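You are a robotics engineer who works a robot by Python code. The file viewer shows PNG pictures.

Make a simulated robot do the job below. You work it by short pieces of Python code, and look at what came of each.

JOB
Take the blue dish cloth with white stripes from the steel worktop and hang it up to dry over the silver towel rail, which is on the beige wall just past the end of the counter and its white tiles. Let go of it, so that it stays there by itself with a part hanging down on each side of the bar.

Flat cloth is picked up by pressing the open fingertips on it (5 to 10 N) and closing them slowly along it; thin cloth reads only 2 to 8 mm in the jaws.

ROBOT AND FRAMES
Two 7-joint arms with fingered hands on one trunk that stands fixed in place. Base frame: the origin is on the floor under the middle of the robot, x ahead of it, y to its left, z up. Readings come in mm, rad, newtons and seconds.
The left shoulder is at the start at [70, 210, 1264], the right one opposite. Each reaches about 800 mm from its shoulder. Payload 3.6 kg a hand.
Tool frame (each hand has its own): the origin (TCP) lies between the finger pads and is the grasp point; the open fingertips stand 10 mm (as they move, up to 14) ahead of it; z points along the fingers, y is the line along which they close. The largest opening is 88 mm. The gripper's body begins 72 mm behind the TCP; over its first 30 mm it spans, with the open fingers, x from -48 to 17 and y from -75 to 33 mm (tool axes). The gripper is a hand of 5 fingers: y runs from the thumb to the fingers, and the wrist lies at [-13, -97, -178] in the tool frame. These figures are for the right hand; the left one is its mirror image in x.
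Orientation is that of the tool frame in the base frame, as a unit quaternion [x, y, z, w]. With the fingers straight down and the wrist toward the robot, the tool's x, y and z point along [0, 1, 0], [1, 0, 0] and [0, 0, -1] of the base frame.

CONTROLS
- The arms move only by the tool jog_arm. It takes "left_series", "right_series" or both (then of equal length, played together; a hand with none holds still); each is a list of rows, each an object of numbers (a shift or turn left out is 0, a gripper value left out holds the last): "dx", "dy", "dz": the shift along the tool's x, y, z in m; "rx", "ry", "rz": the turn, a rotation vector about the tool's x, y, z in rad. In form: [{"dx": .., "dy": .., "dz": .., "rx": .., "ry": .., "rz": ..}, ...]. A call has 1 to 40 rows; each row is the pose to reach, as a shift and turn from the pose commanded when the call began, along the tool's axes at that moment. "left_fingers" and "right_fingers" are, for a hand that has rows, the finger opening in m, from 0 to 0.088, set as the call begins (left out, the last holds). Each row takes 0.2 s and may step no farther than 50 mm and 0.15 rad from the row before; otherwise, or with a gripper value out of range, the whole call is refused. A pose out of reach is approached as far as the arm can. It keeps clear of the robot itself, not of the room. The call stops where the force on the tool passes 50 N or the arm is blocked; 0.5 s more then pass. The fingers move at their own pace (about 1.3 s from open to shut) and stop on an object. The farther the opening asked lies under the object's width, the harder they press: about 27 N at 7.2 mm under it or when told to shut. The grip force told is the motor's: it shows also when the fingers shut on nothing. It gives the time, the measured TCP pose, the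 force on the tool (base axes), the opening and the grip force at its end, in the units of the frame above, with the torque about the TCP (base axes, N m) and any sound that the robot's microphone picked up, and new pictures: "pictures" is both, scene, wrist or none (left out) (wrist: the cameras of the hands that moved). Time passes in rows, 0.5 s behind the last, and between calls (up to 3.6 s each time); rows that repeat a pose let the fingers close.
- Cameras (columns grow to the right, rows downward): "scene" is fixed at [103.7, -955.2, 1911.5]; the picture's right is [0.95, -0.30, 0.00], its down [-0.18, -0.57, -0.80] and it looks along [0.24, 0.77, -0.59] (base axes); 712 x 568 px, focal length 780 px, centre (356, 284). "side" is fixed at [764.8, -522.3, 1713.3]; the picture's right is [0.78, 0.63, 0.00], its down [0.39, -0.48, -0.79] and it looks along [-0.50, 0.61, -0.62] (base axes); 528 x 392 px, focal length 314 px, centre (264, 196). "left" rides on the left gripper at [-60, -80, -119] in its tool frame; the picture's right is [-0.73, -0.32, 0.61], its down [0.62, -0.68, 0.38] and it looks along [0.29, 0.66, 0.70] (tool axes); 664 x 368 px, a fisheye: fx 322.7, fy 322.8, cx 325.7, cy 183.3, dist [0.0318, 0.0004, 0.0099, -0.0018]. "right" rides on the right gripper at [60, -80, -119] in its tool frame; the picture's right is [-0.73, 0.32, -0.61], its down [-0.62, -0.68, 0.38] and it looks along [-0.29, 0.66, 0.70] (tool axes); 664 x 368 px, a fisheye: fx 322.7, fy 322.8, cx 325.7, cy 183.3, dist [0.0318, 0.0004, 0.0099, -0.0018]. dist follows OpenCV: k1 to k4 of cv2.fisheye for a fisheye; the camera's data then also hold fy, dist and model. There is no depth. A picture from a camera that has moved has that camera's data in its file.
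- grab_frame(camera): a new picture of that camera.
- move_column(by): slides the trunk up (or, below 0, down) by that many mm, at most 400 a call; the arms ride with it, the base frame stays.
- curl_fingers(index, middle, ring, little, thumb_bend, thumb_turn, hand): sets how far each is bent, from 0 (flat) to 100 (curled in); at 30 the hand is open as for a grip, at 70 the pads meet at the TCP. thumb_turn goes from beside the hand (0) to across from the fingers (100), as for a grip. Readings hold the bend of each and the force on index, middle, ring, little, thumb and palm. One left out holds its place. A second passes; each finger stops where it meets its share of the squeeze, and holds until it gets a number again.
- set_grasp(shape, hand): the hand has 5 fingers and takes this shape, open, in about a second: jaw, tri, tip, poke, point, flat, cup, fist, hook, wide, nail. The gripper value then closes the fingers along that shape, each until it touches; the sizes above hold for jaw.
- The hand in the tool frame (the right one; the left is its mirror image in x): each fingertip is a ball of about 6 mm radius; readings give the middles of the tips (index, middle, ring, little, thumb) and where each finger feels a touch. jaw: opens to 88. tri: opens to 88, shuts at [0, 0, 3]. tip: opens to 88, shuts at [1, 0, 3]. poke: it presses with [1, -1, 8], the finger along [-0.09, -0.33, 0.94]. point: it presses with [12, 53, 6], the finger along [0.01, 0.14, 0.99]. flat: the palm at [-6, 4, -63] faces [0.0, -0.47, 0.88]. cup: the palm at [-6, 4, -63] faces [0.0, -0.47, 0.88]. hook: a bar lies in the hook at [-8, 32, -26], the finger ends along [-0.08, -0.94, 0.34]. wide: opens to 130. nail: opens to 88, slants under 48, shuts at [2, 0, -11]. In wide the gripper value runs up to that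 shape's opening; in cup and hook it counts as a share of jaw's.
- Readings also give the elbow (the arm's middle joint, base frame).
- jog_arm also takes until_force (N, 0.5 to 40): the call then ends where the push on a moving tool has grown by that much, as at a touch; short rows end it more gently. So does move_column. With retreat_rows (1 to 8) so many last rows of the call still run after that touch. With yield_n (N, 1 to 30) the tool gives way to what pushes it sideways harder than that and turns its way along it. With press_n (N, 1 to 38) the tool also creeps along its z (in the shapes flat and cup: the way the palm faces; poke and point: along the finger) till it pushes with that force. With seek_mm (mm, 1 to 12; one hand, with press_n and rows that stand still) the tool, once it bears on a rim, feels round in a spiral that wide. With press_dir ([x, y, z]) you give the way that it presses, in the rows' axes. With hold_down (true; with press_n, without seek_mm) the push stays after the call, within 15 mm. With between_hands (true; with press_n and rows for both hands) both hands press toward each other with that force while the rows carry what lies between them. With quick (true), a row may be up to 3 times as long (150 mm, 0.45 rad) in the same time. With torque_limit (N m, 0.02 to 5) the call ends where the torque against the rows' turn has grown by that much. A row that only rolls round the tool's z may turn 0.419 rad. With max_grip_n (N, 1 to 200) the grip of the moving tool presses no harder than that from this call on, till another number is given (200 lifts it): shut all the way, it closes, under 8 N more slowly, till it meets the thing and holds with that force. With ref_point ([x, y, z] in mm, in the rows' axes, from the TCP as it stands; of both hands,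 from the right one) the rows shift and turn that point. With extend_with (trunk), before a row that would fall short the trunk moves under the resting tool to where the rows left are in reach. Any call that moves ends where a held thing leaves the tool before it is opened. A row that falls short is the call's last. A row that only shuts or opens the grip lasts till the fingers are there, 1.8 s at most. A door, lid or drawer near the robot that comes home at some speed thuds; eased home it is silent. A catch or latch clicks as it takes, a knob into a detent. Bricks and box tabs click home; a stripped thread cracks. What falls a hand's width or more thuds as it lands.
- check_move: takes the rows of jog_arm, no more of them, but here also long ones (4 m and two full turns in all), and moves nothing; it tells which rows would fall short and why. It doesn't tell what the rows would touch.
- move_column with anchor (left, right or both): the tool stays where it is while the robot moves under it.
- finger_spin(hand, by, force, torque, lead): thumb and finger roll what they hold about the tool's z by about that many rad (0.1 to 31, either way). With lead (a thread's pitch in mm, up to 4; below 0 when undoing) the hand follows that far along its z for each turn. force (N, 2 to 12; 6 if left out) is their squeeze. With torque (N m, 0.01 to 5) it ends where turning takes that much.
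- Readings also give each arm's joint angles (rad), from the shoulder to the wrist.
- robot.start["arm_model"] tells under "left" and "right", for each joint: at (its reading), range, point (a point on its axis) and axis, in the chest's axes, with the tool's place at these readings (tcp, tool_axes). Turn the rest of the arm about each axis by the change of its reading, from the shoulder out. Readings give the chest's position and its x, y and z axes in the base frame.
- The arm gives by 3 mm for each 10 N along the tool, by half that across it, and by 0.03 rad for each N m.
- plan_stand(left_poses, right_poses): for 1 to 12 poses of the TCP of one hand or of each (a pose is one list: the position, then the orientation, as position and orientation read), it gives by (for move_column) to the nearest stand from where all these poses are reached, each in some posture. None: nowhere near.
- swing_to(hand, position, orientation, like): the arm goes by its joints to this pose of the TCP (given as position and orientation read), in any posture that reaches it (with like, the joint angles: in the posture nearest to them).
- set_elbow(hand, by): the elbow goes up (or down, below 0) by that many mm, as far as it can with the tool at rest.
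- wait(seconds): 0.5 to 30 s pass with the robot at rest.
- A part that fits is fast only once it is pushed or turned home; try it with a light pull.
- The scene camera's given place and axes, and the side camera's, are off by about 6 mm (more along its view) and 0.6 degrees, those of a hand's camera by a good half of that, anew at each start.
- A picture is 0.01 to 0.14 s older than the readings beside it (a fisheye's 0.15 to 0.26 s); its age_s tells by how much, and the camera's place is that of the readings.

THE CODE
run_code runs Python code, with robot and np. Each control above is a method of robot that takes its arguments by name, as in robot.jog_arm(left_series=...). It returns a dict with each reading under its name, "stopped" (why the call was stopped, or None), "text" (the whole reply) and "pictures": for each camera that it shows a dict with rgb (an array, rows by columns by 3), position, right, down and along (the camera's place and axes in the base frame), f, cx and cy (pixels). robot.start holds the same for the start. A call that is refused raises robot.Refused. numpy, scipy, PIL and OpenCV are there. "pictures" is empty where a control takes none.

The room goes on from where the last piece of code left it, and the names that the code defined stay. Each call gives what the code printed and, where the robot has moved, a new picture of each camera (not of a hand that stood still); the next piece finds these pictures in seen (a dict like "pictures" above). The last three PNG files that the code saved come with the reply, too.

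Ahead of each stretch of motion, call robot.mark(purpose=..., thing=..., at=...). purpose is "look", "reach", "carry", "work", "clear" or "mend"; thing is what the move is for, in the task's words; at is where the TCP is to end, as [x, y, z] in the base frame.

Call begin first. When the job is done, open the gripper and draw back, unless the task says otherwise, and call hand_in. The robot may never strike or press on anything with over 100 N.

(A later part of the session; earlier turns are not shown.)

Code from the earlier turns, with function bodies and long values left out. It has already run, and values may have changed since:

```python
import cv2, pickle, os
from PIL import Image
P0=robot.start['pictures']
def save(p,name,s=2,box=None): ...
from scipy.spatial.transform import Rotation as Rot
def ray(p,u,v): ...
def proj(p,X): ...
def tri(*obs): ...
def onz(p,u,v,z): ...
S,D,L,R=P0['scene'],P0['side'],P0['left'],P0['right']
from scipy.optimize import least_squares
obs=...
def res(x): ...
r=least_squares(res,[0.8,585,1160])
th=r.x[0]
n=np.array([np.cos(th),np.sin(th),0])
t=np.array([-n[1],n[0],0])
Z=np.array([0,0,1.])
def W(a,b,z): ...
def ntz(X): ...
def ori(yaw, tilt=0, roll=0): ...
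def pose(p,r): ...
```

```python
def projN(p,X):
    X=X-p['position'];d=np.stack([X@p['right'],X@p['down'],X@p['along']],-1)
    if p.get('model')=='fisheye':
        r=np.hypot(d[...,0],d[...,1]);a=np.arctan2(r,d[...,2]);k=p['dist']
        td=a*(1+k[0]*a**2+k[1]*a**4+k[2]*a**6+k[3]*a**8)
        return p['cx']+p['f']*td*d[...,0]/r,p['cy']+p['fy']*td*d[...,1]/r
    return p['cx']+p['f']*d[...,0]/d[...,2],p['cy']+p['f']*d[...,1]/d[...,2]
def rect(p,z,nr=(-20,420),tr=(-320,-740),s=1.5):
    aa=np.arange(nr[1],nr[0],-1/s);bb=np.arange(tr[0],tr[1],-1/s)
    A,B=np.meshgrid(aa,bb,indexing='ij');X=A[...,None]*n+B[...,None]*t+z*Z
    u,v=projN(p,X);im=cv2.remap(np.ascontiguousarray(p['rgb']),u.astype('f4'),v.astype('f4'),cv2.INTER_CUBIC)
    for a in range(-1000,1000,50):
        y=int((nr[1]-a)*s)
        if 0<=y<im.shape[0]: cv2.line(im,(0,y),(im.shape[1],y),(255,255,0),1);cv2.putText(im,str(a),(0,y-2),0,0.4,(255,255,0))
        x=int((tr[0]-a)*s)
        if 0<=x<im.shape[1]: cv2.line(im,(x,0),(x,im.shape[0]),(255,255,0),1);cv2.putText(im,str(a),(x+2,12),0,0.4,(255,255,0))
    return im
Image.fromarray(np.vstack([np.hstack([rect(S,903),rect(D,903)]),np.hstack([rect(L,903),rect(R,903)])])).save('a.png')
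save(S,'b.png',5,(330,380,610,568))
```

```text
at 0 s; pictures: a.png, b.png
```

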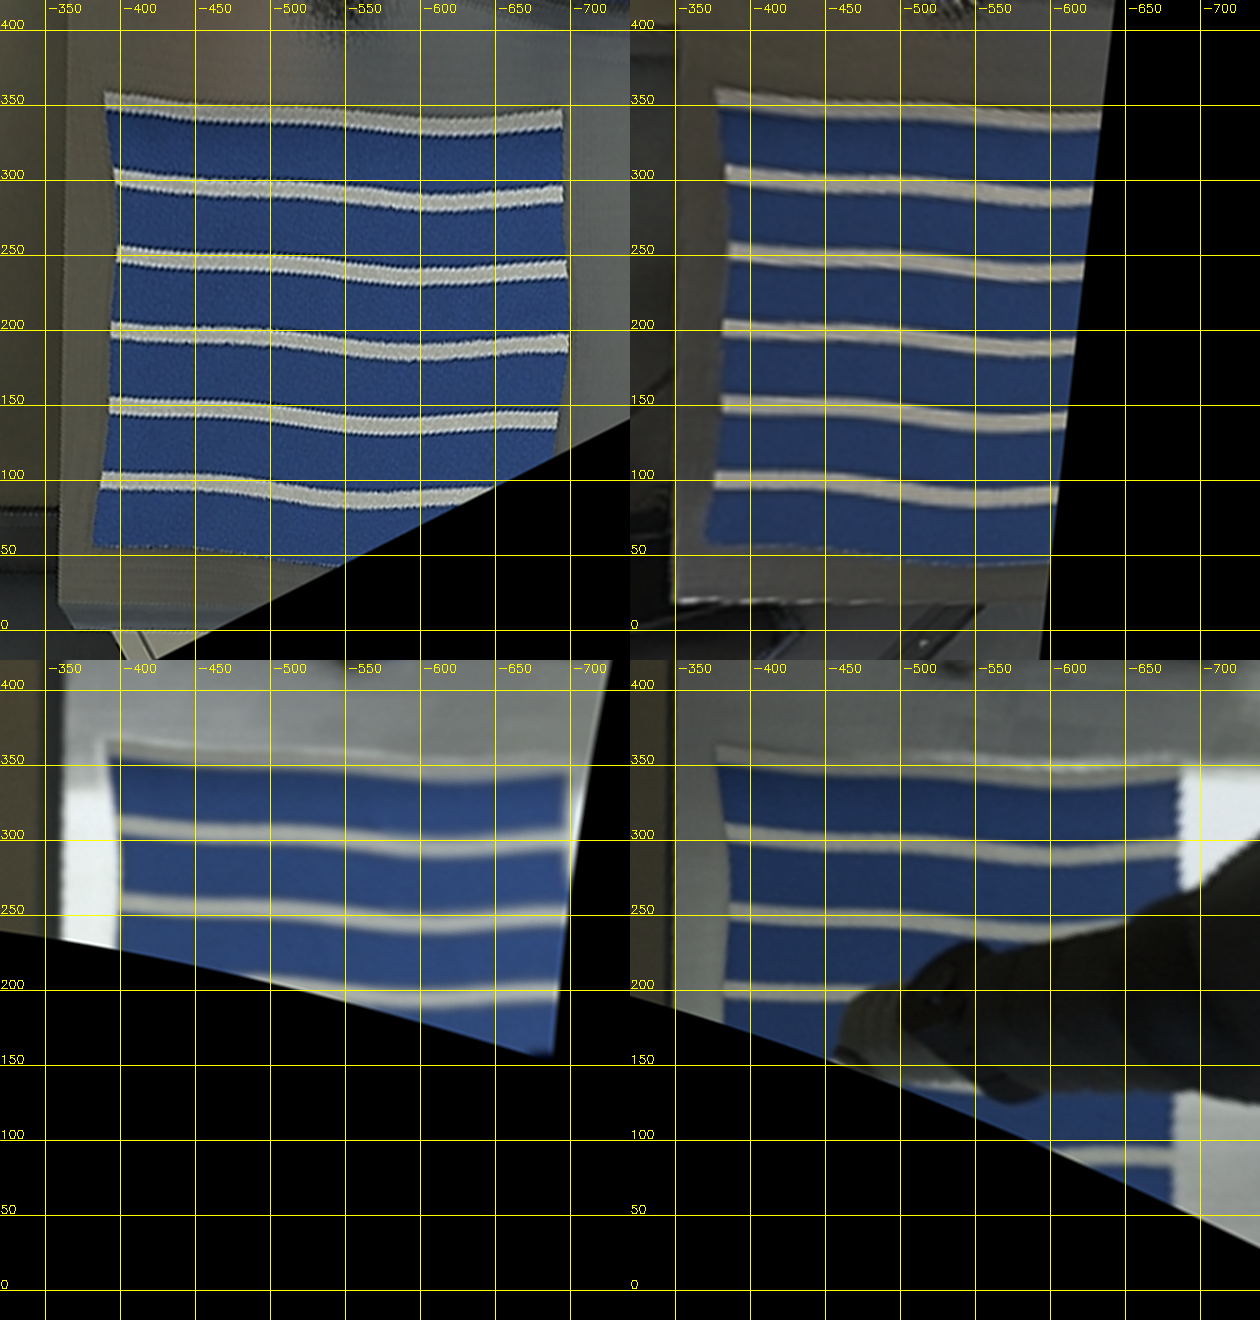

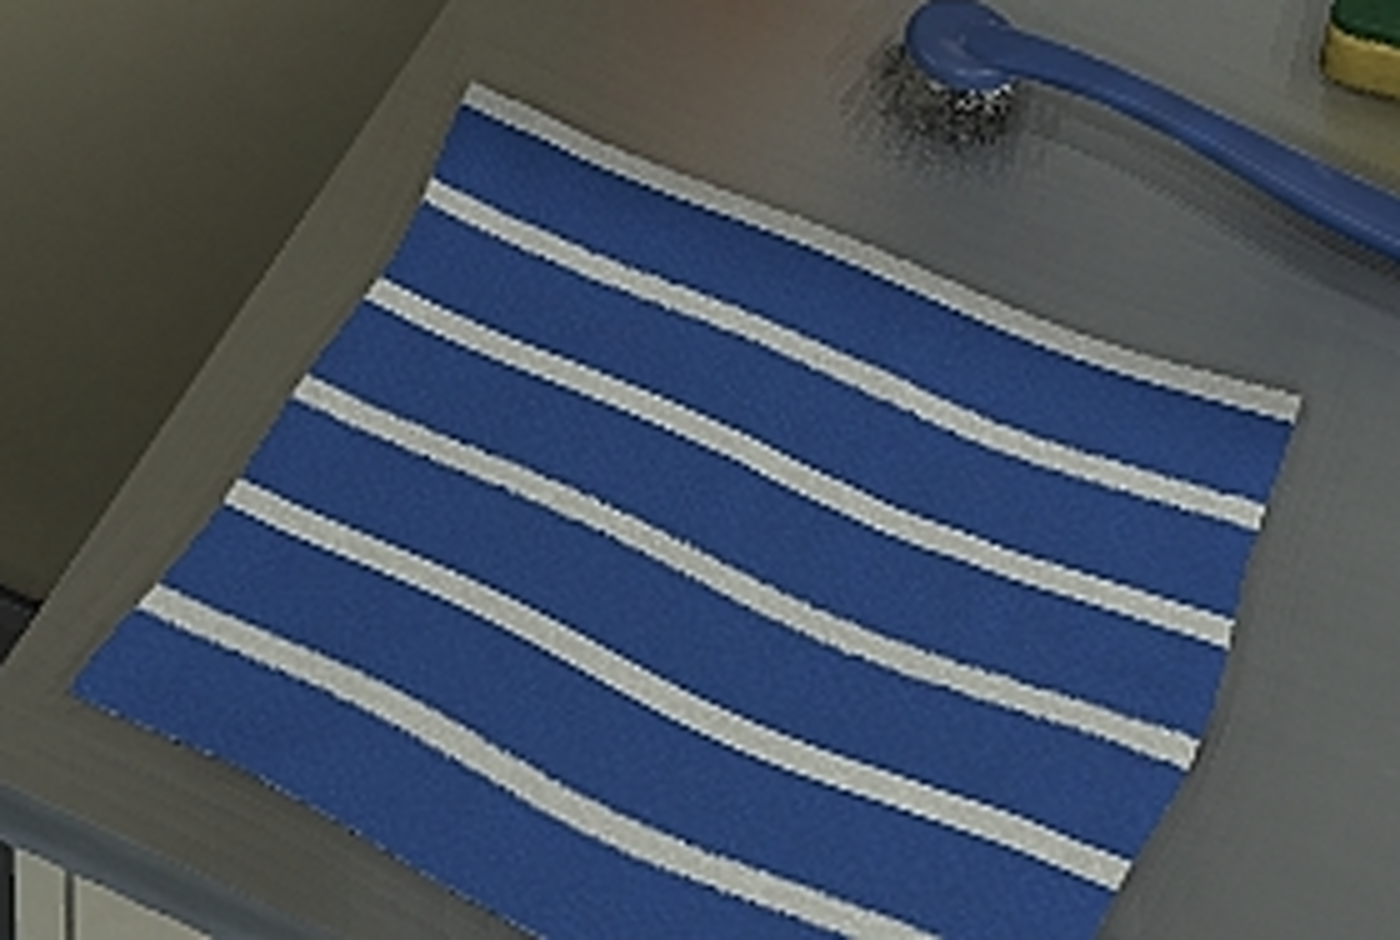

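```python
AM=robot.start['arm_model']
CH=np.array(robot.start['chest position']);CA=np.array(robot.start['chest axes']).T
def fk(q,hand='left',ch=None):
    m=AM[hand];ch=CH if ch is None else ch
    Rm=np.eye(3);p=np.zeros(3);pts=[]
    for i in range(7):
        pt=np.array(m['point'][i]);a=np.array(m['axis'][i]);a=a/np.linalg.norm(a)
        pts.append(Rm@pt+p)
        Ri=Rot.from_rotvec(a*(q[i]-m['at'][i])).as_matrix()
        p=p+Rm@(pt-Ri@pt);Rm=Rm@Ri
    tcp=Rm@np.array(m['tcp'])+p;T=Rm@np.array(m['tool_axes']).T
    return CA@tcp+ch,CA@T,np.array([CA@x+ch for x in pts])
rng=np.array(AM['left']['range'])
def ik(p,r,q0,ch=None,w=0.3):
    Rt=r.as_matrix();mid=rng.mean(1);half=(rng[:,1]-rng[:,0])/2
    def f(q):
        a,T,_=fk(q,ch=ch)
        return np.r_[(a-p),300*Rot.from_matrix(Rt.T@T).as_rotvec(),w*10*((q-mid)/half)**3,0.5*(q-q0)]
    s=least_squares(f,np.clip(q0,rng[:,0]+1e-3,rng[:,1]-1e-3),bounds=(rng[:,0],rng[:,1]))
    q=s.x;return q,np.linalg.norm(s.fun[:6]),np.minimum(q-rng[:,0],rng[:,1]-q).min()
q0=np.array(robot.start['left_joint angles']);print(fk(q0)[0],fk(q0)[2][3])
YN=np.degrees(th)
for dz in (0,-120,120):
  for tt in (100,200,300):
    print('dz',dz,'t',tt);q=q0
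    for nm,p,r in [('mid',[400,220,1130],ori(-15)),('pick',W(208,-430,912),ori(YN-90)),('out',W(280,-150,1150),ori(-10,10)),('top',W(625,tt,1440),ori(YN,35)),('low',W(600,tt,1290),ori(YN,40)),('rel',W(535,tt,1110),ori(YN,50)),('back',W(470,tt,1110),ori(YN,40))]:
        q,e,m=ik(np.array(p,float),r,q,CH+Z*dz)
        if tt==100 or nm not in('mid','pick','out'): print('  ',nm,q,round(e,1),round(m,2),'elbow ntz',ntz(fk(q,ch=CH+Z*dz)[2][3]).round())
```

```text
[ 375.762  354.285 1355.558] [  32.523  475.414 1417.855]
dz 0 t 100
   mid [-0.314  2.047  0.363  2.483  1.267 -0.822  1.085] 0.1 0.03 elbow ntz [ 441.  234. 1398.]
   pick [-1.152  2.566  0.832  2.213  0.634 -0.452  1.467] 211.9 0.0 elbow ntz [ 483.   22. 1356.]
   out [-0.871  2.566  1.329  2.513  1.367 -1.377  1.805] 79.6 0.0 elbow ntz [ 450.   47. 1434.]
   top [ 0.717  2.315 -0.186  2.045  1.29  -1.162  1.129] 0.0 0.25 elbow ntz [ 284.  339. 1437.]
   low [ 0.982  2.265 -0.747  2.513  0.701 -1.16   1.578] 4.8 0.0 elbow ntz [ 279.  371. 1382.]
   rel [ 1.864  2.154 -2.566  2.513 -0.807 -1.334  1.86 ] 57.6 0.0 elbow ntz [ 288.  385. 1196.]
   back [ 1.511  2.068 -2.566  2.513 -0.946 -1.414  2.161] 116.1 0.0 elbow ntz [ 303.  388. 1248.]
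dz 0 t 200
   top [ 1.079  2.305 -0.458  1.971  1.348 -1.119  0.799] 0.0 0.26 elbow ntz [ 255.  378. 1380.]
   low [ 1.667  2.384 -1.173  2.438  0.826 -1.05   1.003] 0.1 0.08 elbow ntz [ 220.  406. 1256.]
   rel [ 1.143  2.402 -2.108  2.513 -0.932 -1.13   2.381] 25.6 0.0 elbow ntz [ 222.  397. 1338.]
   back [ 0.759  2.469 -2.131  2.513 -1.168 -1.143  2.781] 68.2 0.0 elbow ntz [ 233.  364. 1416.]
dz 0 t 300
   top [ 1.314  2.315 -0.611  1.788  1.448 -1.104  0.434] 0.0 0.25 elbow ntz [ 240.  395. 1337.]
   low [ 2.011  2.485 -1.234  2.222  1.075 -1.03   0.445] 0.1 0.08 elbow ntz [ 202.  394. 1176.]
   rel [ 0.886  2.535 -2.084  2.371 -1.123 -1.088  2.796] 0.1 0.03 elbow ntz [ 203.  373. 1403.]
   back [ 0.488  2.566 -2.141  2.506 -1.204 -1.249  3.002] 1.9 0.0 elbow ntz [ 243.  321. 1472.]
dz -120 t 100
   mid [-0.05   2.125  0.494  2.312  1.828 -0.97   0.754] 0.0 0.2 elbow ntz [ 404.  252. 1316.]
   pick [-1.152  2.566  1.069  2.192  0.992 -0.582  1.204] 157.1 0.0 elbow ntz [ 480.   19. 1242.]
   out [-0.104  2.434  1.071  2.513  1.874 -1.053  1.485] 21.6 0.0 elbow ntz [ 355.  196. 1391.]
   top [ 0.467  2.403  0.146  1.607  1.525 -1.245  0.831] 0.1 0.16 elbow ntz [ 290.  296. 1362.]
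   low [ 0.873  2.319 -0.317  2.268  1.125 -1.172  1.285] 0.1 0.24 elbow ntz [ 268.  358. 1295.]
   rel [ 1.663  2.16  -1.455  2.513  0.36  -1.129  1.339] 98.8 0.0 elbow ntz [ 290.  393. 1134.]
   back [ 1.254  2.323 -0.735  2.513  1.181 -1.193  1.205] 127.3 0.0 elbow ntz [ 243.  392. 1225.]
dz -120 t 200
   top [ 0.706  2.36  -0.047  1.534  1.58  -1.212  0.569] 0.0 0.2 elbow ntz [ 271.  335. 1328.]
   low [ 1.322  2.321 -0.626  2.188  1.193 -1.124  0.888] 0.0 0.25 elbow ntz [ 238.  396. 1215.]
   rel [ 2.682  2.566 -1.566  2.513  0.839 -1.321  0.277] 59.7 0.0 elbow ntz [261. 309. 928.]
   back [ 2.33   2.566 -1.18   2.513  1.248 -1.414  0.387] 80.8 0.0 elbow ntz [206. 362. 985.]
dz -120 t 300
   top [ 0.848  2.339 -0.17   1.341  1.662 -1.201  0.258] 0.0 0.21 elbow ntz [ 262.  354. 1304.]
   low [ 1.601  2.348 -0.771  1.995  1.315 -1.109  0.475] 0.0 0.22 elbow ntz [ 224.  405. 1159.]
   rel [ 2.773  2.566 -1.332  2.371  1.008 -1.414  0.01 ] 46.5 0.0 elbow ntz [270. 299. 921.]
   back [ 2.346  2.566 -1.128  2.419  1.199 -1.414  0.275] 71.0 0.0 elbow ntz [206. 361. 983.]
dz 120 t 100
   mid [ 0.976  1.342 -1.263  2.454  0.749 -1.095  0.99 ] 0.1 0.06 elbow ntz [ 467.  242. 1337.]
   pick [ 0.77   0.012 -1.477  1.225  0.4   -0.827  0.66 ] 0.0 0.41 elbow ntz [ 332.  -73. 1166.]
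   out [ 2.016  0.17  -2.365  2.513  0.658 -1.364  2.425] 77.6 0.0 elbow ntz [ 421.  -83. 1497.]
   top [ 0.895  2.24  -0.583  2.347  0.924 -1.131  1.417] 0.1 0.17 elbow ntz [ 291.  362. 1514.]
   low [ 1.108  2.08  -1.335  2.513  0.149 -1.2    1.783] 26.0 0.0 elbow ntz [ 324.  373. 1446.]
   rel [ 1.562  1.983 -2.566  2.449 -0.833 -1.414  2.142] 43.2 0.0 elbow ntz [ 328.  377. 1361.]
   back [ 1.394  1.976 -2.566  2.513 -0.835 -1.414  2.222] 53.8 0.0 elbow ntz [ 328.  378. 1379.]
dz 120 t 200
   top [ 1.457  2.293 -0.963  2.264  1.015 -1.07   0.953] 0.0 0.25 elbow ntz [ 247.  400. 1422.]
   low [ 1.392  2.47  -1.606  2.508  0.09  -0.814  1.633] 0.1 0.01 elbow ntz [ 198.  404. 1423.]
   rel [ 1.371  2.091 -2.566  2.322 -1.031 -1.414  2.399] 7.2 0.0 elbow ntz [ 296.  391. 1388.]
   back [ 1.182  2.156 -2.566  2.503 -1.032 -1.414  2.384] 5.5 0.0 elbow ntz [ 280.  393. 1421.]
dz 120 t 300
   top [ 1.77   2.365 -1.086  2.066  1.182 -1.052  0.486] 0.0 0.2 elbow ntz [ 226.  404. 1358.]
   low [ 0.507  2.566 -1.626  2.268 -0.826 -0.828  3.002] 11.8 0.0 elbow ntz [ 253.  317. 1594.]
   rel [ 1.397  2.381 -2.528  2.11  -1.282 -1.102  2.661] 0.1 0.04 elbow ntz [ 210.  406. 1397.]
   back [ 1.129  2.404 -2.533  2.274 -1.263 -1.141  2.704] 0.1 0.03 elbow ntz [ 211.  398. 1455.]
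at 0 s; pictures: none, as the robot has not moved
```

```python
import time
m=AM['left'];PT=np.array(m['point']);AX=np.array(m['axis']);AX/=np.linalg.norm(AX,axis=1)[:,None];AT=np.array(m['at'])
TA=np.array(m['tool_axes']).T;U_,_,V_=np.linalg.svd(TA);TA=U_@V_
OFF=np.array(robot.start['left_position'])-fk(q0)[0]
def rotm(a,ang):
    K=np.array([[0,-a[2],a[1]],[a[2],0,-a[0]],[-a[1],a[0],0]])
    return np.eye(3)+np.sin(ang)[:,None,None]*K+(1-np.cos(ang))[:,None,None]*(K@K)
def fkb(Q):
    N=len(Q);Rm=np.tile(np.eye(3),(N,1,1));p=np.zeros((N,3));pts=[];ax=[]
    for i in range(7):
        pts.append(Rm@PT[i]+p);ax.append(Rm@AX[i]);Ri=rotm(AX[i],Q[:,i]-AT[i])
        p=p+np.einsum('nij,nj->ni',Rm,PT[i]-Ri@PT[i]);Rm=Rm@Ri
    return Rm@np.array(m['tcp'])+p,Rm@TA,np.stack(pts,1),np.stack(ax,1)
def ikall(p,r,dz=0,N=150,seed=0,Q=None,it=25):
    pt=CA.T@(np.array(p,float)-OFF-CH-Z*dz);Rt=CA.T@r.as_matrix()
    if Q is None: Q=np.random.default_rng(seed).uniform(rng[:,0],rng[:,1],(N,7))
    for k in range(it):
        a,T,pts,ax=fkb(Q)
        e=np.c_[(pt-a)/300,Rot.from_matrix(Rt@T.transpose(0,2,1)).as_rotvec()]
        J=np.concatenate([np.cross(ax,a[:,None]-pts)/300,ax],2).transpose(0,2,1)
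        dq=np.einsum('nji,nj->ni',J,np.linalg.solve(J@J.transpose(0,2,1)+1e-3*np.eye(6),e[...,None])[...,0])
        dq*=np.minimum(1,0.6/np.maximum(np.abs(dq).max(1),1e-9))[:,None]
        Q=np.clip(Q+dq,rng[:,0],rng[:,1])
    ok=np.linalg.norm(e,axis=1)<3e-3
    Q=Q[ok];mg=np.minimum(Q-rng[:,0],rng[:,1]-Q).min(1) if len(Q) else np.array([])
    el=(CA@pts[ok][:,3].T).T+CH+Z*dz+OFF
    return Q,mg,el
def best(p,r,dz):
    Q,mg,el=ikall(p,r,dz);out=[]
    for sel in (Q[:,1]<1.57,Q[:,1]>=1.57):
        out.append(mg[sel].max() if sel.any() else -1)
    return out
t0=time.time()
for dz in (-250,-120,0,130):
    print('dz',dz,'pick',np.round(best(W(208,-430,912),ori(YN-90),dz),2))
    for tt in (60,200,330):
        for yaw in (YN-30,YN,YN+30):
            s=''
            for tilt in (20,50,75):
                s+=' | '+' '.join('%5.2f/%5.2f'%tuple(best(p,ori(yaw,tilt),dz)) for p in (W(625,tt,1440),W(600,tt,1290),W(535,tt,1110)))
            print(tt,round(yaw),s)
print(time.time()-t0)
```

```text
dz -250 pick [ 0.48 -1.  ]
60 16  | -1.00/-1.00  0.04/ 0.17 -1.00/ 0.28 |  0.14/ 0.28  0.06/ 0.45 -1.00/-1.00 |  0.29/ 0.57  0.36/ 0.36 -1.00/-1.00
60 46  | -1.00/-1.00  0.04/ 0.02 -1.00/ 0.13 |  0.20/ 0.12  0.00/ 0.19 -1.00/-1.00 |  0.25/ 0.29  0.09/ 0.16 -1.00/-1.00
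60 76  | -1.00/-1.00  0.04/-1.00 -1.00/-1.00 |  0.19/-1.00  0.15/-1.00  0.00/-1.00 |  0.30/-1.00  0.36/-1.00 -1.00/-1.00
200 16  | -1.00/-1.00 -1.00/ 0.06  0.00/ 0.17 | -1.00/ 0.24 -1.00/ 0.33  0.22/ 0.16 |  0.21/ 0.57  0.31/ 0.37  0.13/ 0.02
200 46  | -1.00/-1.00  0.17/ 0.05  0.06/ 0.03 |  0.24/ 0.21  0.17/ 0.24 -1.00/-1.00 |  0.22/ 0.46  0.17/ 0.32 -1.00/-1.00
200 76  | -1.00/-1.00  0.21/-1.00  0.10/-1.00 |  0.37/ 0.01  0.28/ 0.00 -1.00/-1.00 |  0.48/ 0.06  0.29/-1.00 -1.00/-1.00
330 16  | -1.00/-1.00 -1.00/-1.00 -1.00/ 0.07 | -1.00/-1.00 -1.00/ 0.30  0.15/ 0.11 | -1.00/ 0.46  0.21/ 0.48  0.42/ 0.08
330 46  | -1.00/-1.00  0.05/ 0.07  0.11/ 0.05 |  0.09/ 0.21  0.12/ 0.15  0.18/ 0.08 |  0.13/ 0.49  0.31/ 0.35  0.16/ 0.01
330 76  | -1.00/-1.00  0.27/-1.00  0.38/-1.00 |  0.39/ 0.13  0.42/ 0.13  0.04/ 0.00 |  0.57/ 0.31  0.28/ 0.19 -1.00/-1.00
dz -120 pick [ 0.47 -1.  ]
60 16  |  0.03/ 0.15  0.12/ 0.23 -1.00/-1.00 |  0.13/ 0.40  0.23/ 0.25 -1.00/-1.00 |  0.49/ 0.49  0.08/ 0.08 -1.00/-1.00
60 46  |  0.13/ 0.02 -1.00/ 0.16 -1.00/-1.00 |  0.08/ 0.21 -1.00/ 0.12 -1.00/-1.00 |  0.15/ 0.22 -1.00/-1.00 -1.00/-1.00
60 76  |  0.10/-1.00  0.00/-1.00 -1.00/-1.00 |  0.21/-1.00  0.16/-1.00 -1.00/-1.00 |  0.38/-1.00  0.12/-1.00 -1.00/-1.00
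200 16  | -1.00/ 0.01  0.00/ 0.21  0.06/ 0.09 |  0.00/ 0.36  0.06/ 0.28  0.11/-1.00 |  0.35/ 0.50  0.34/ 0.25  0.15/ 0.00
200 46  |  0.15/ 0.04  0.21/ 0.17 -1.00/-1.00 |  0.22/ 0.24  0.10/ 0.18 -1.00/-1.00 |  0.19/ 0.44  0.04/ 0.04 -1.00/-1.00
200 76  |  0.26/-1.00  0.15/ 0.01 -1.00/-1.00 |  0.29/ 0.00  0.18/-1.00 -1.00/-1.00 |  0.42/ 0.04  0.01/-1.00 -1.00/-1.00
330 16  | -1.00/-1.00 -1.00/ 0.13  0.02/ 0.02 | -1.00/ 0.30  0.03/ 0.28  0.29/-1.00 |  0.21/ 0.52  0.38/ 0.26  0.49/-1.00
330 46  |  0.01/ 0.07  0.05/ 0.16  0.21/-1.00 |  0.17/ 0.20  0.11/ 0.24  0.14/-1.00 |  0.32/ 0.46  0.35/ 0.20  0.19/-1.00
330 76  |  0.25/ 0.01  0.44/ 0.03  0.13/-1.00 |  0.44/ 0.16  0.30/ 0.10 -1.00/-1.00 |  0.37/ 0.23  0.15/ 0.15 -1.00/-1.00
dz 0 pick [ 0.46 -1.  ]
60 16  |  0.18/ 0.32  0.19/ 0.30 -1.00/-1.00 |  0.23/ 0.39  0.04/ 0.04 -1.00/-1.00 |  0.21/ 0.21  0.01/ 0.01  0.11/ 0.08
60 46  |  0.05/ 0.16  0.02/ 0.20 -1.00/-1.00 |  0.01/ 0.07 -1.00/-1.00 -1.00/-1.00 |  0.07/ 0.07 -1.00/-1.00  0.01/-1.00
60 76  |  0.02/-1.00  0.01/ 0.00 -1.00/-1.00 |  0.19/-1.00  0.07/-1.00 -1.00/-1.00 |  0.24/-1.00  0.05/-1.00  0.15/-1.00
200 16  |  0.00/ 0.26  0.02/ 0.26  0.15/-1.00 |  0.17/ 0.43  0.31/ 0.14  0.19/ 0.10 |  0.45/ 0.36  0.28/-1.00  0.37/ 0.03
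200 46  |  0.26/ 0.19  0.28/ 0.15 -1.00/-1.00 |  0.19/ 0.31 -1.00/-1.00 -1.00/-1.00 |  0.16/ 0.16 -1.00/-1.00  0.10/ 0.03
200 76  |  0.21/ 0.02  0.21/ 0.07 -1.00/-1.00 |  0.30/ 0.00 -1.00/-1.00 -1.00/-1.00 |  0.14/-1.00 -1.00/-1.00  0.05/-1.00
330 16  | -1.00/ 0.15  0.01/ 0.16  0.09/ 0.12 |  0.06/ 0.35  0.30/ 0.16  0.38/ 0.10 |  0.41/ 0.37  0.55/ 0.03  0.40/ 0.02
330 46  |  0.08/ 0.14  0.20/ 0.12  0.23/ 0.04 |  0.14/ 0.32  0.31/ 0.10  0.23/ 0.04 |  0.45/ 0.31  0.29/-1.00  0.35/ 0.04
330 76  |  0.44/ 0.06  0.41/ 0.07  0.06/-1.00 |  0.41/ 0.15  0.11/ 0.10 -1.00/-1.00 |  0.27/ 0.24  0.09/ 0.04  0.19/-1.00
dz 130 pick [ 0.4 -1. ]
60 16  |  0.22/ 0.42  0.14/ 0.14  0.07/ 0.07 |  0.15/ 0.15  0.04/ 0.04  0.23/ 0.07 |  0.10/ 0.10  0.17/ 0.17  0.44/-1.00
60 46  |  0.03/ 0.24  0.03/ 0.03 -1.00/-1.00 |  0.00/ 0.00 -1.00/-1.00  0.14/-1.00 | -1.00/-1.00  0.04/-1.00  0.45/-1.00
60 76  |  0.07/ 0.00  0.02/ 0.08  0.04/-1.00 |  0.17/-1.00  0.07/-1.00  0.24/-1.00 |  0.13/-1.00  0.20/-1.00  0.25/-1.00
200 16  |  0.04/ 0.33  0.16/ 0.14  0.29/ 0.29 |  0.40/ 0.24  0.30/ 0.13  0.40/ 0.09 |  0.35/ 0.04  0.42/ 0.24  0.41/-1.00
200 46  |  0.30/ 0.25  0.12/ 0.12  0.07/ 0.07 |  0.09/ 0.09 -1.00/-1.00  0.22/-1.00 |  0.05/ 0.05  0.13/ 0.12  0.34/-1.00
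200 76  |  0.26/ 0.08  0.08/ 0.08  0.02/ 0.02 |  0.07/ 0.00 -1.00/-1.00  0.17/-1.00 |  0.02/ 0.02  0.10/-1.00  0.26/-1.00
330 16  |  0.01/ 0.25  0.12/ 0.09  0.31/ 0.34 |  0.30/ 0.20  0.40/ 0.14  0.40/ 0.11 |  0.56/ 0.11  0.47/ 0.13  0.23/-1.00
330 46  |  0.14/ 0.20  0.23/ 0.04  0.37/ 0.31 |  0.34/ 0.16  0.31/ 0.09  0.34/ 0.04 |  0.35/-1.00  0.42/ 0.10  0.38/-1.00
330 76  |  0.51/ 0.14  0.26/ 0.11  0.21/ 0.21 |  0.21/ 0.14  0.11/ 0.11  0.31/-1.00 |  0.16/ 0.11  0.24/ 0.02  0.37/-1.00
18.9959557056427
at 0 s; pictures: none, as the robot has not moved
```

```python
from scipy.interpolate import PchipInterpolator
from scipy.spatial.transform import Slerp
cur={'left':(np.array(robot.start['left_position'],float),Rot.from_quat(robot.start['left_orientation'])),
     'right':(np.array(robot.start['right_position'],float),Rot.from_quat(robot.start['right_orientation']))}
def rows_for(poses,start):
    p0,r0=start;out=[]
    for p,r in poses:
        d=r0.inv().apply(np.array(p)-p0)/1000;v=(r0.inv()*r).as_rotvec()
        out.append(dict(dx=float(d[0]),dy=float(d[1]),dz=float(d[2]),rx=float(v[0]),ry=float(v[1]),rz=float(v[2])))
    return out
def path(keys,step=35,astep=0.11,ease=True,N=None):
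    # keys: (pos, yaw, tilt[, roll]); smooth curve through them
    K=np.array([np.r_[k[0],k[1],k[2],k[3] if len(k)>3 else 0] for k in keys],float)
    dl=np.maximum(np.linalg.norm(np.diff(K[:,:3],axis=0),axis=1)/step,np.radians(np.linalg.norm(np.diff(K[:,3:],axis=0),axis=1))/astep)
    s=np.r_[0,np.cumsum(dl)];f=PchipInterpolator(s,K)
    N=N or int(np.ceil(s[-1]))+(2 if ease else 0)
    w=np.ones(N)
    if ease and N>=5: w[0]=w[-1]=0.35;w[1]=w[-2]=0.75
    u=np.cumsum(w)/w.sum()*s[-1]
    return [(k[:3],ori(*k[3:])) for k in f(u)]
def chk(poses,hand='left',start=None):
    try: o=robot.check_move(**{hand+'_series':rows_for(poses,start or cur[hand])});print(o['text'])
    except robot.Refused as e: print('refused',e)
for uv in [(323.5,99.5),(333,100)]: print('far post',ntz(onz(D,*uv,1157)))
pre=W(208,-425,950)
A=path([(cur['left'][0],0,0),([410,220,1160],-12,0),([440,30,1020],-30,0),(pre,YN-90,0)])
print(len(A));chk(A)
Q,mg,el=ikall(pre,ori(YN-90),0,N=300)
for i in np.argsort(-mg)[:40:5]: print(Q[i],mg[i].round(2),el[i].round())
qb=Q[np.argmax(mg)]
for s in np.linspace(0,1,11):
    a,T,pts=fk(q0+(qb-q0)*s);print(round(s,1),a.round(),ntz(a).round(),'wrist',pts[5].round(),'elbow',pts[3].round(),T[:,2])
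```

```text
far post [ 609.062  500.757 1157.   ]
far post [ 651.987  489.455 1157.   ]
22
left hand would fall short: row 15, 16, 17, 18, 19, 20, 21, 22 (row 15: joint 1, 2 at its end (1 is at the shoulder); short by 14.0 mm and 0.017 rad; another posture of the arm reaches the last pose; with extend_with the robot looks for a place from which the rows are in reach)
left fingertips at the last pose, as now bent (base frame): [[479.0, -188.0, 948.0], [490.0, -179.0, 947.0], [499.0, -169.0, 950.0], [507.0, -158.0, 966.0], [412.0, -115.0, 949.0]]
[ 1.433  0.074 -1.856  1.661 -2.344  0.929 -2.007] 0.47 [ 377.  208. 1212.]
[ 1.455  0.067 -1.879  1.661  0.806 -0.912  1.155] 0.47 [ 378.  206. 1218.]
[ 1.55   0.031 -1.981  1.661  0.838 -0.834  1.25 ] 0.43 [ 380.  196. 1245.]
[ 1.332  0.097 -1.747  1.661  0.757 -1.005  1.041] 0.41 [ 371.  214. 1185.]
[ 1.653 -0.021 -2.093  1.661 -2.279  0.743 -1.779] 0.38 [ 379.  181. 1273.]
[ 1.708 -0.055 -2.154  1.661 -2.27   0.691 -1.712] 0.35 [ 377.  172. 1289.]
[ 1.751 -0.085 -2.201  1.661 -2.267  0.649 -1.655] 0.32 [ 375.  164. 1300.]
[ 1.133  0.111 -1.534  1.661  0.662 -1.142  0.861] 0.27 [ 352.  218. 1133.]
0.0 [ 376.  354. 1356.] [ 516.  -20. 1356.] wrist [ 279.  367. 1533.] elbow [  33.  475. 1418.] [ 0.001 -0.    -1.   ]
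0.1 [ 448.  440. 1336.] [ 628.  -11. 1336.] wrist [ 304.  424. 1478.] elbow [  48.  503. 1360.] [ 0.293  0.23  -0.928]
0.2 [ 513.  491. 1314.] [ 710.  -22. 1314.] wrist [ 340.  450. 1412.] elbow [  76.  516. 1303.] [ 0.511  0.483 -0.711]
0.3 [ 575.  487. 1298.] [ 750.  -70. 1298.] wrist [ 383.  442. 1344.] elbow [ 115.  515. 1252.] [ 0.691  0.63  -0.354]
0.4 [ 629.  416. 1291.] [ 737. -157. 1291.] wrist [ 427.  400. 1285.] elbow [ 162.  500. 1210.] [0.833 0.545 0.096]
0.5 [ 654.  284. 1286.] [ 661. -268. 1286.] wrist [ 462.  331. 1239.] elbow [ 212.  471. 1181.] [0.842 0.167 0.512]
0.6 [ 630.  117. 1264.] [ 524. -368. 1264.] wrist [ 483.  245. 1206.] elbow [ 261.  431. 1165.] [ 0.589 -0.398  0.704]
0.7 [ 557.  -37. 1205.] [ 363. -424. 1205.] wrist [ 483.  151. 1184.] elbow [ 305.  381. 1163.] [ 0.083 -0.858  0.507]
0.8 [ 471. -134. 1109.] [ 235. -430. 1109.] wrist [ 464.   60. 1168.] elbow [ 340.  326. 1172.] [-0.4   -0.914 -0.061]
0.9 [ 426. -160. 1008.] [ 184. -416. 1008.] wrist [ 428.  -17. 1151.] elbow [ 363.  266. 1190.] [-0.472 -0.526 -0.708]
1.0 [ 445. -151.  951.] [ 204. -424.  951.] wrist [ 385.  -74. 1129.] elbow [ 373.  206. 1214.] [-0. -0. -1.]
at 0 s; pictures: scene, side
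```

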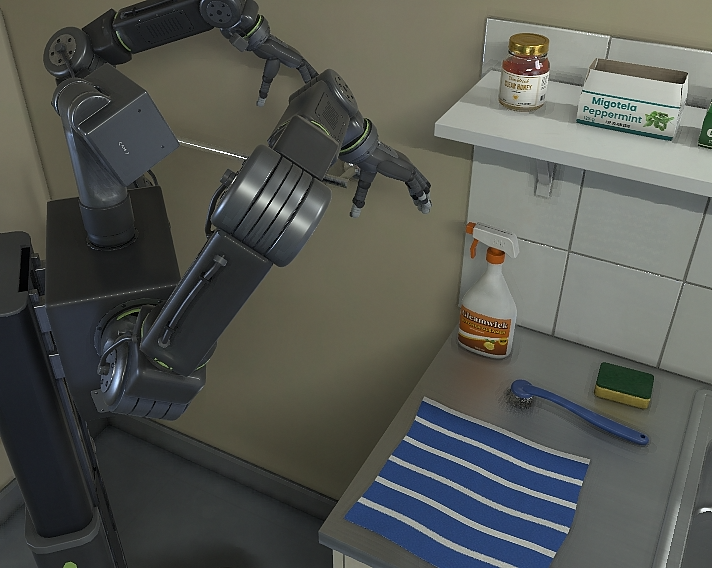

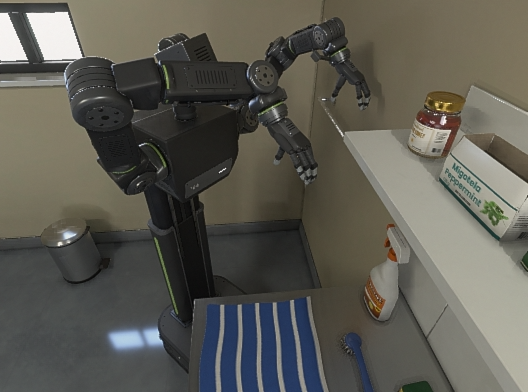

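```python
def short(poses,hand='left',start=None):
    o=robot.check_move(**{hand+'_series':rows_for(poses,start or cur[hand])})
    return o['text'].split('\n')[0]
t0=time.time()
cands={}
for nm,mids in {
 'a':[([365,290,1170],0,0),([380,200,1050],-10,0),([425,20,985],-30,0)],
 'b':[([375,310,1170],0,0),([385,230,1030],-10,0),([425,30,975],-30,0)],
 'c':[([390,280,1200],-10,15),([420,170,1080],-20,15),([445,0,1000],-35,5)],
 'd':[([400,260,1220],-15,25),([440,130,1100],-25,25),([455,-20,1010],-38,10)],
 'e':[([370,270,1200],-15,0),([385,160,1080],-30,0),([425,0,990],-40,0)],
 'f':[([390,300,1150],-5,10),([410,200,1040],-15,10),([440,20,985],-30,5)],
}.items():
    A=path([(cur['left'][0],0,0)]+mids+[(pre,YN-90,0)]);cands[nm]=A
    print(nm,len(A),short(A))
print(time.time()-t0)
```

```text
a 23 left hand would fall short: row 7, 8, 9, 10, 11, 12, 13, 14, 15, 16, 17, 18, 19, 20, 21, 22, 23 (row 7: joint 4 at its end (1 is at the shoulder); short by 23.0 mm and 0.0 rad; another posture of the arm reaches the last pose; with extend_with the robot looks for a place from which the rows are in reach)
b 24 left hand would fall short: row 8, 9, 10, 11, 12, 13, 14, 15, 17, 18, 19, 20, 21, 22, 23, 24 (row 8: joint 4 at its end (1 is at the shoulder); short by 30.0 mm and 0.017 rad; another posture of the arm reaches the last pose; with extend_with the robot looks for a place from which the rows are in reach)
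c 22 left hand would fall short: row 6, 7, 8, 9, 10, 11, 12, 13, 14, 15, 16, 17, 18, 19 (row 6: joint 4 at its end (1 is at the shoulder); short by 28.0 mm and 0.035 rad; another posture of the arm reaches the last pose; with extend_with the robot looks for a place from which the rows are in reach)
d 22 left hand would fall short: row 5, 6, 7, 8, 9, 10, 11, 12, 13, 14, 15, 16, 17, 18, 19, 20, 21, 22 (row 5: joint 4 at its end (1 is at the shoulder); short by 16.0 mm and 0.035 rad; another posture of the arm reaches the last pose; with extend_with the robot looks for a place from which the rows are in reach)
e 22 left hand would fall short: row 8, 9, 10, 11, 12, 15, 16, 17, 18, 19, 20, 21, 22 (row 8: joint 4 at its end (1 is at the shoulder); short by 23.0 mm and 0.035 rad; another posture of the arm reaches the last pose; with extend_with the robot looks for a place from which the rows are in reach)
f 23 left hand would fall short: row 7, 8, 9, 10, 11, 12, 13, 14, 15, 16, 17, 18, 19 (row 7: joint 4 at its end (1 is at the shoulder); short by 31.0 mm and 0.017 rad; another posture of the arm reaches the last pose; with extend_with the robot looks for a place from which the rows are in reach)
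4.085506439208984
at 0 s; pictures: scene, side
```

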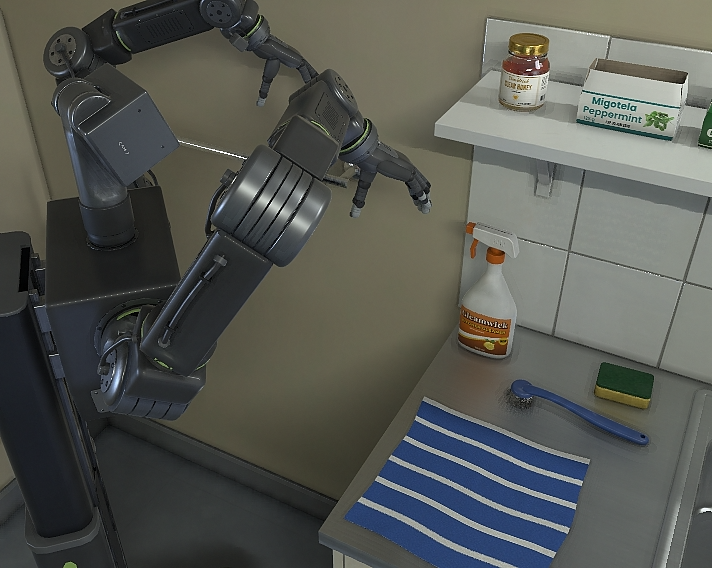

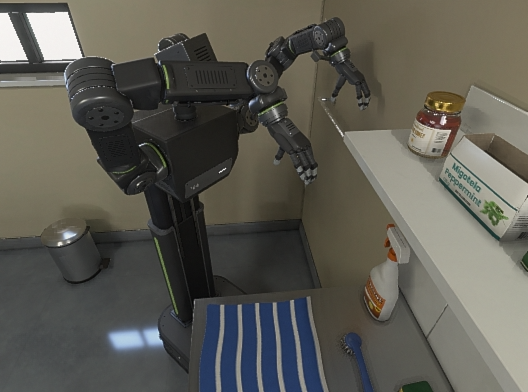

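```python
HP=np.array([[0,-50,1],[-5,49,2],[36,48,-16],[0,62,-30],[48,33,-72],[-17,33,-72],[-60,-80,-119],[13,-97,-178.]])
def world(Q,dz=0):
    a,T,pts,ax=fkb(Q);o=CH+Z*dz+OFF
    a=a@CA.T+o;T=CA@T;pts=pts@CA.T+o
    return a,T,pts,a[:,None]+np.einsum('nij,kj->nki',T,HP)
RH=np.array([[392,-14,1326],[492,-14,1326],[490,-50,1342],[440,-20,1400],[363,44,1446],[345,-27,1504.]])
def clear_cost(Q,dz=0):
    a,T,pts,H=world(Q,dz)
    allp=np.concatenate([H,pts[:,3:6],(pts[:,3:4]+pts[:,5:6])/2],1)
    pn=allp@n;pt=allp@t;pz=allp[...,2]
    c=[np.maximum(0,pn-590),np.maximum(0,70-np.hypot(pn-591,pz-1157))]
    d=np.linalg.norm(allp[:,:,None]-(RH+Z*dz),axis=-1).min(2)
    c.append(np.maximum(0,np.r_[[80]*7,[120]*5]-d))
    return np.concatenate([x.ravel() for x in c])
def opt(qa,pb,rb,qb,N=16,mgn=0.13):
    Qi=np.linspace(qa,qb,N+1)[1:]
    Qi[:,3]+=0.5*np.sin(np.linspace(0,np.pi,N+1))[1:]
    def f(x):
        Q=np.vstack([qa,x.reshape(N,7)]);a,T,pts,H=world(Q)
        dR=Rot.from_matrix(T[1:]@T[:-1].transpose(0,2,1)).as_rotvec()
        lim=np.maximum(0,mgn-np.minimum(Q-rng[:,0],rng[:,1]-Q))[2:]
        return np.r_[np.diff(Q,axis=0).ravel()*60,np.diff(Q,2,axis=0).ravel()*100,np.diff(a,axis=0).ravel()*0.6,np.diff(a,2,axis=0).ravel(),dR.ravel()*150,lim.ravel()*800,clear_cost(Q[1:])*2,(a[-1]-pb)*20,Rot.from_matrix(rb.as_matrix().T@T[-1]).as_rotvec()*5000]
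    s=least_squares(f,Qi.ravel(),max_nfev=60)
    return np.vstack([qa,s.x.reshape(N,7)])
QA=opt(q0,pre,ori(YN-90),np.array([1.455,0.067,-1.879,1.661,0.806,-0.912,1.155]))
a,T,pts,H=world(QA)
for i in range(len(QA)): print(QA[i].round(2),a[i].round(),'maxn',(H[i]@n).max().round(),'z',T[i][:,2].round(2),'el',pts[i,3].round())
def resample(a,T,N):
    w=np.ones(N);w[0]=w[-1]=0.35;w[1]=w[-2]=0.75
    Rr=Rot.from_matrix(T);dl=np.maximum(np.linalg.norm(np.diff(a,axis=0),axis=1)/35,(Rr[1:]*Rr[:-1].inv()).magnitude()/0.11)
    s=np.r_[0,np.cumsum(dl)];u=np.minimum(np.cumsum(w)/w.sum()*s[-1],s[-1])
    P=PchipInterpolator(s,a)(u);RR=Slerp(s,Rr)(u)
    return [(P[i],RR[i]) for i in range(N)]
A=resample(a,T,24);print(short(A))
```

```text
[ 0.41  2.08  0.21  1.99  2.01 -1.33  0.48] [ 380.  356. 1354.] maxn 580.0 z [ 0. -0. -1.] el [  37.  478. 1416.]
[ 0.48  1.94  0.16  2.1   1.94 -1.3   0.52] [ 382.  338. 1322.] maxn 568.0 z [ 0.03 -0.05 -1.  ] el [  45.  497. 1379.]
[ 0.55  1.81  0.08  2.2   1.86 -1.27  0.55] [ 385.  318. 1291.] maxn 557.0 z [ 0.06 -0.1  -0.99] el [  59.  511. 1340.]
[ 0.62  1.67 -0.02  2.28  1.77 -1.27  0.58] [ 390.  295. 1262.] maxn 546.0 z [ 0.06 -0.14 -0.99] el [  80.  518. 1304.]
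[ 0.69  1.54 -0.14  2.33  1.67 -1.27  0.6 ] [ 396.  269. 1233.] maxn 533.0 z [ 0.06 -0.17 -0.98] el [ 105.  519. 1270.]
[ 0.75  1.41 -0.26  2.37  1.56 -1.28  0.62] [ 404.  241. 1206.] maxn 520.0 z [ 0.05 -0.2  -0.98] el [ 132.  515. 1240.]
[ 0.8   1.29 -0.39  2.38  1.46 -1.28  0.64] [ 412.  211. 1181.] maxn 505.0 z [ 0.03 -0.21 -0.98] el [ 161.  504. 1215.]
[ 0.84  1.17 -0.52  2.38  1.35 -1.28  0.66] [ 420.  179. 1156.] maxn 487.0 z [ 0.01 -0.22 -0.98] el [ 188.  490. 1193.]
[ 0.87  1.06 -0.65  2.37  1.24 -1.28  0.67] [ 427.  145. 1131.] maxn 468.0 z [-0.   -0.21 -0.98] el [ 215.  472. 1173.]
[ 0.89  0.94 -0.77  2.34  1.13 -1.28  0.68] [ 433.  110. 1107.] maxn 447.0 z [-0.02 -0.21 -0.98] el [ 239.  449. 1156.]
[ 0.91  0.83 -0.88  2.29  1.02 -1.28  0.69] [ 438.   75. 1084.] maxn 424.0 z [-0.03 -0.19 -0.98] el [ 262.  424. 1141.]
[ 0.93  0.71 -0.99  2.22  0.93 -1.28  0.7 ] [ 443.   38. 1061.] maxn 399.0 z [-0.03 -0.17 -0.98] el [ 282.  394. 1127.]
[ 0.94  0.59 -1.08  2.14  0.84 -1.28  0.7 ] [ 446.    1. 1038.] maxn 373.0 z [-0.04 -0.15 -0.99] el [ 299.  362. 1116.]
[ 0.95  0.47 -1.16  2.05  0.76 -1.28  0.7 ] [ 448.  -37. 1015.] maxn 345.0 z [-0.04 -0.11 -0.99] el [ 313.  327. 1107.]
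[ 0.96  0.34 -1.23  1.93  0.69 -1.28  0.7 ] [449. -74. 993.] maxn 316.0 z [-0.03 -0.08 -1.  ] el [ 322.  290. 1099.]
[ 0.96  0.22 -1.29  1.81  0.62 -1.27  0.7 ] [ 450. -112.  971.] maxn 286.0 z [-0.02 -0.04 -1.  ] el [ 328.  252. 1094.]
[ 0.96  0.09 -1.35  1.66  0.56 -1.25  0.7 ] [ 449. -149.  950.] maxn 256.0 z [-0. -0. -1.] el [ 329.  212. 1091.]
left hand would fall short: row 17, 18, 19, 20, 21, 22, 23, 24 (row 17: joint 1, 2 at its end (1 is at the shoulder); short by 7.0 mm and 0.0 rad; another posture of the arm reaches the last pose; with extend_with the robot looks for a place from which the rows are in reach)
at 0 s; pictures: scene, side
```

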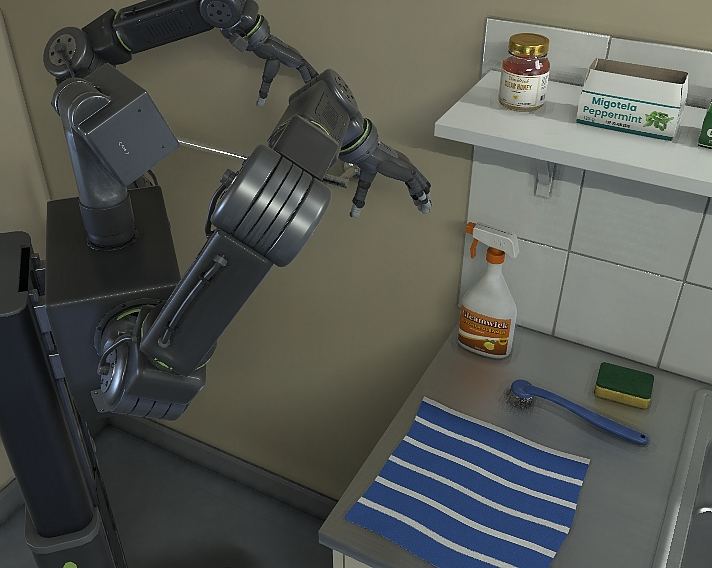

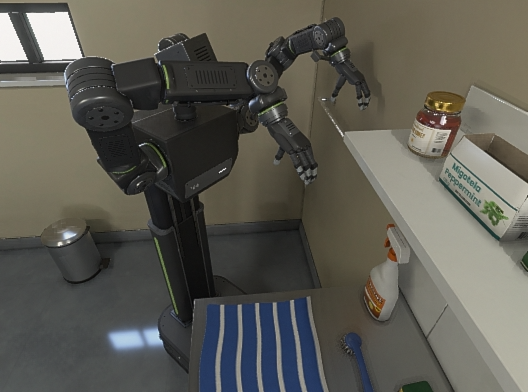

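```python
WR=np.array([13,-97,-178.])
def fromwrist(w,yaw,tilt,roll=0): return (np.array(w,float)-ori(yaw,tilt,roll).apply(WR),yaw,tilt,roll)
def hand_clear(A):
    H=np.array([p+r.apply(HP) for p,r in A])
    return round((H@n).max()),round(np.hypot(H@n-591,H[...,2]-1157).min()),round(np.linalg.norm(H[:,:,None]-RH,axis=-1).min())
good={}
for tl in (10,20,30,40):
  for yw in (-15,-35):
    for k,(w1,w2) in enumerate([([305,335,1390],[345,190,1240]),([300,345,1380],[335,240,1210])]):
        keys=[(cur['left'][0],0,0,0),fromwrist(w1,yw*0.8,tl),fromwrist(w2,(yw-44)/2,tl*0.9),(pre,YN-90,0,0)]
        A=path(keys);s=short(A);print(tl,yw,k,len(A),hand_clear(A),s[:150])
        if 'fall short' not in s: good[(tl,yw,k)]=A
```

```text
10 -15 0 22 (580, 73, 175) left hand would fall short: row 16, 17, 18, 19, 20, 21, 22 (row 16: joint 1, 2 at its end (1 is at the shoulder); short by 31.0 mm and 0.035 rad; anot
10 -15 1 23 (581, 55, 198) every row is in reach
10 -35 0 22 (577, 110, 174) left hand would fall short: row 16, 17, 18, 19, 20, 21, 22 (row 16: joint 1, 2 at its end (1 is at the shoulder); short by 23.0 mm and 0.017 rad; anot
10 -35 1 22 (577, 94, 198) every row is in reach
20 -15 0 22 (586, 87, 174) left hand would fall short: row 16, 17, 18, 19, 20, 21, 22 (row 16: joint 1, 2 at its end (1 is at the shoulder); short by 30.0 mm and 0.035 rad; anot
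20 -15 1 22 (587, 61, 197) every row is in reach
20 -35 0 22 (578, 124, 172) left hand would fall short: row 16, 17, 18, 19, 20, 21, 22 (row 16: joint 1, 2 at its end (1 is at the shoulder); short by 13.0 mm and 0.017 rad; anot
20 -35 1 23 (578, 103, 197) every row is in reach
30 -15 0 23 (594, 108, 157) left hand would fall short: row 17, 18, 19, 20, 21, 22, 23 (row 17: joint 1, 2 at its end (1 is at the shoulder); short by 28.0 mm and 0.052 rad; anot
30 -15 1 24 (596, 76, 195) every row is in reach
30 -35 0 24 (579, 144, 147) left hand would fall short: row 18, 19, 20, 21, 22, 23, 24 (row 18: joint 1, 2 at its end (1 is at the shoulder); short by 21.0 mm and 0.035 rad; anot
30 -35 1 24 (579, 116, 195) every row is in reach
40 -15 0 25 (601, 130, 136) left hand would fall short: row 19, 20, 21, 22, 23, 24, 25 (row 19: joint 1, 2 at its end (1 is at the shoulder); short by 36.0 mm and 0.07 rad; anoth
40 -15 1 26 (602, 94, 191) every row is in reach
40 -35 0 25 (580, 163, 122) every row is in reach
40 -35 1 26 (580, 129, 174) every row is in reach
at 0 s; pictures: scene, side
```

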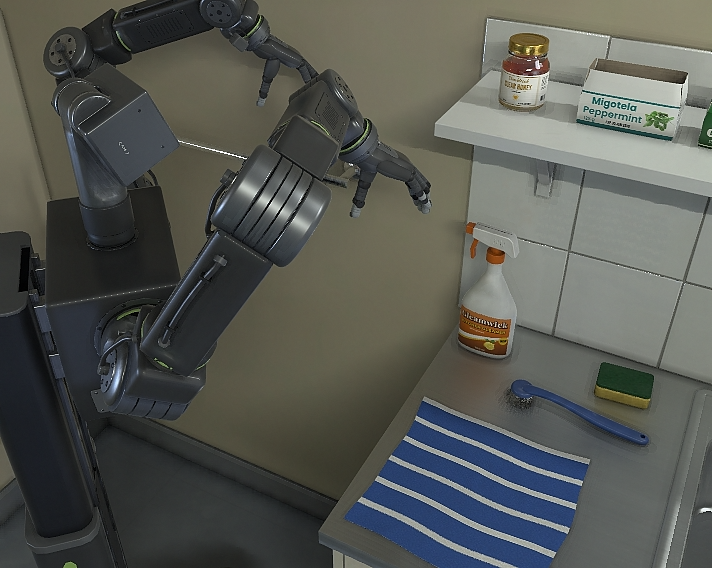

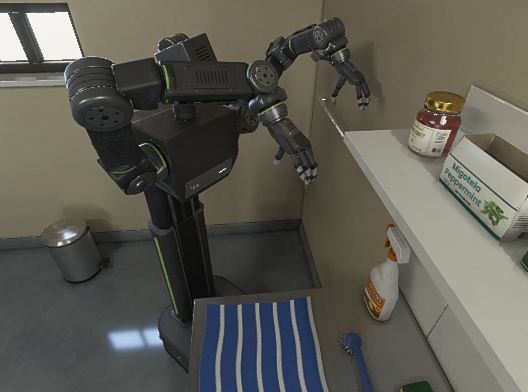

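```python
A=good[(30,-35,1)]
def carry_keys(tt,yaw,tilt):
    return [(W(208,-425,915),YN-90,0),(W(225,-370,1000),YN-90,8),(W(340,-210,1130),-35,30),(W(450,-70,1330),-20,50),(W(520,90,1450),0,tilt),(W(590,tt-50,1465),yaw-10,tilt),(W(625,tt,1450),yaw,tilt)]
def hang_keys(tt,yaw,tilt):
    return [(W(625,tt,1450),yaw,tilt),(W(625,tt,1330),yaw,tilt),(W(570,tt,1260),yaw,tilt),(W(510,tt,1180),yaw,tilt),(W(535,tt,1090),yaw,tilt),(W(460,tt,1090),yaw,tilt)]
for tt in (270,330):
  for yaw in (25,45):
    for tilt in (45,60):
        C=path(carry_keys(tt,yaw,tilt),N=18,ease=False);Hh=path(hang_keys(tt,yaw,tilt),N=10,ease=False)
        print(tt,yaw,tilt,hand_clear(C[:14]),short(A[1::2]+C+Hh)[:200])
```

```text
270 25 45 (555, 191, 156) left hand would fall short: row 17, 18, 19, 20, 21, 22, 23, 24, 25, 26, 27, 28, 29, 30, 31, 32, 33, 34, 35, 36, 37, 38, 39, 40 (row 17: joint 4 at its end (1 is at the shoulder); short by 45.0 mm and 
270 25 60 (547, 190, 156) left hand would fall short: row 17, 18, 19, 20, 21, 22, 23, 24, 25, 26, 27, 28, 29, 30, 31, 32, 33, 34, 35, 36, 37, 38, 39, 40 (row 17: joint 4 at its end (1 is at the shoulder); short by 45.0 mm and 
270 45 45 (567, 189, 156) left hand would fall short: row 17, 18, 19, 20, 21, 22, 23, 24, 25, 26, 27, 28, 29, 30, 31, 32, 33, 34, 35, 36, 37, 38, 39, 40 (row 17: joint 4 at its end (1 is at the shoulder); short by 58.0 mm and 
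270 45 60 (558, 189, 156) left hand would fall short: row 17, 18, 19, 20, 21, 22, 23, 24, 25, 26, 27, 28, 29, 30, 31, 32, 33, 34, 35, 36, 37, 38, 39, 40 (row 17: joint 4 at its end (1 is at the shoulder); short by 58.0 mm and 
330 25 45 (569, 189, 155) left hand would fall short: row 17, 18, 19, 20, 21, 22, 23, 24, 25, 26, 27, 28, 29, 30, 31, 32, 33, 34, 35, 36, 37, 38, 39, 40 (row 17: joint 4 at its end (1 is at the shoulder); short by 60.0 mm and 
330 25 60 (560, 189, 155) left hand would fall short: row 17, 18, 19, 20, 21, 22, 23, 24, 25, 26, 27, 28, 29, 30, 31, 32, 33, 34, 35, 36, 37, 38, 39, 40 (row 17: joint 4 at its end (1 is at the shoulder); short by 60.0 mm and 
330 45 45 (569, 189, 155) left hand would fall short: row 17, 18, 19, 20, 21, 22, 23, 24, 25, 26, 27, 28, 29, 30, 31, 32, 33, 34, 35, 36, 37, 38, 39, 40 (row 17: joint 4 at its end (1 is at the shoulder); short by 60.0 mm and 
330 45 60 (560, 189, 155) left hand would fall short: row 17, 18, 19, 20, 21, 22, 23, 24, 25, 26, 27, 28, 29, 30, 31, 32, 33, 34, 35, 36, 37, 38, 39, 40 (row 17: joint 4 at its end (1 is at the shoulder); short by 60.0 mm and
at 0 s; pictures: scene, side
```

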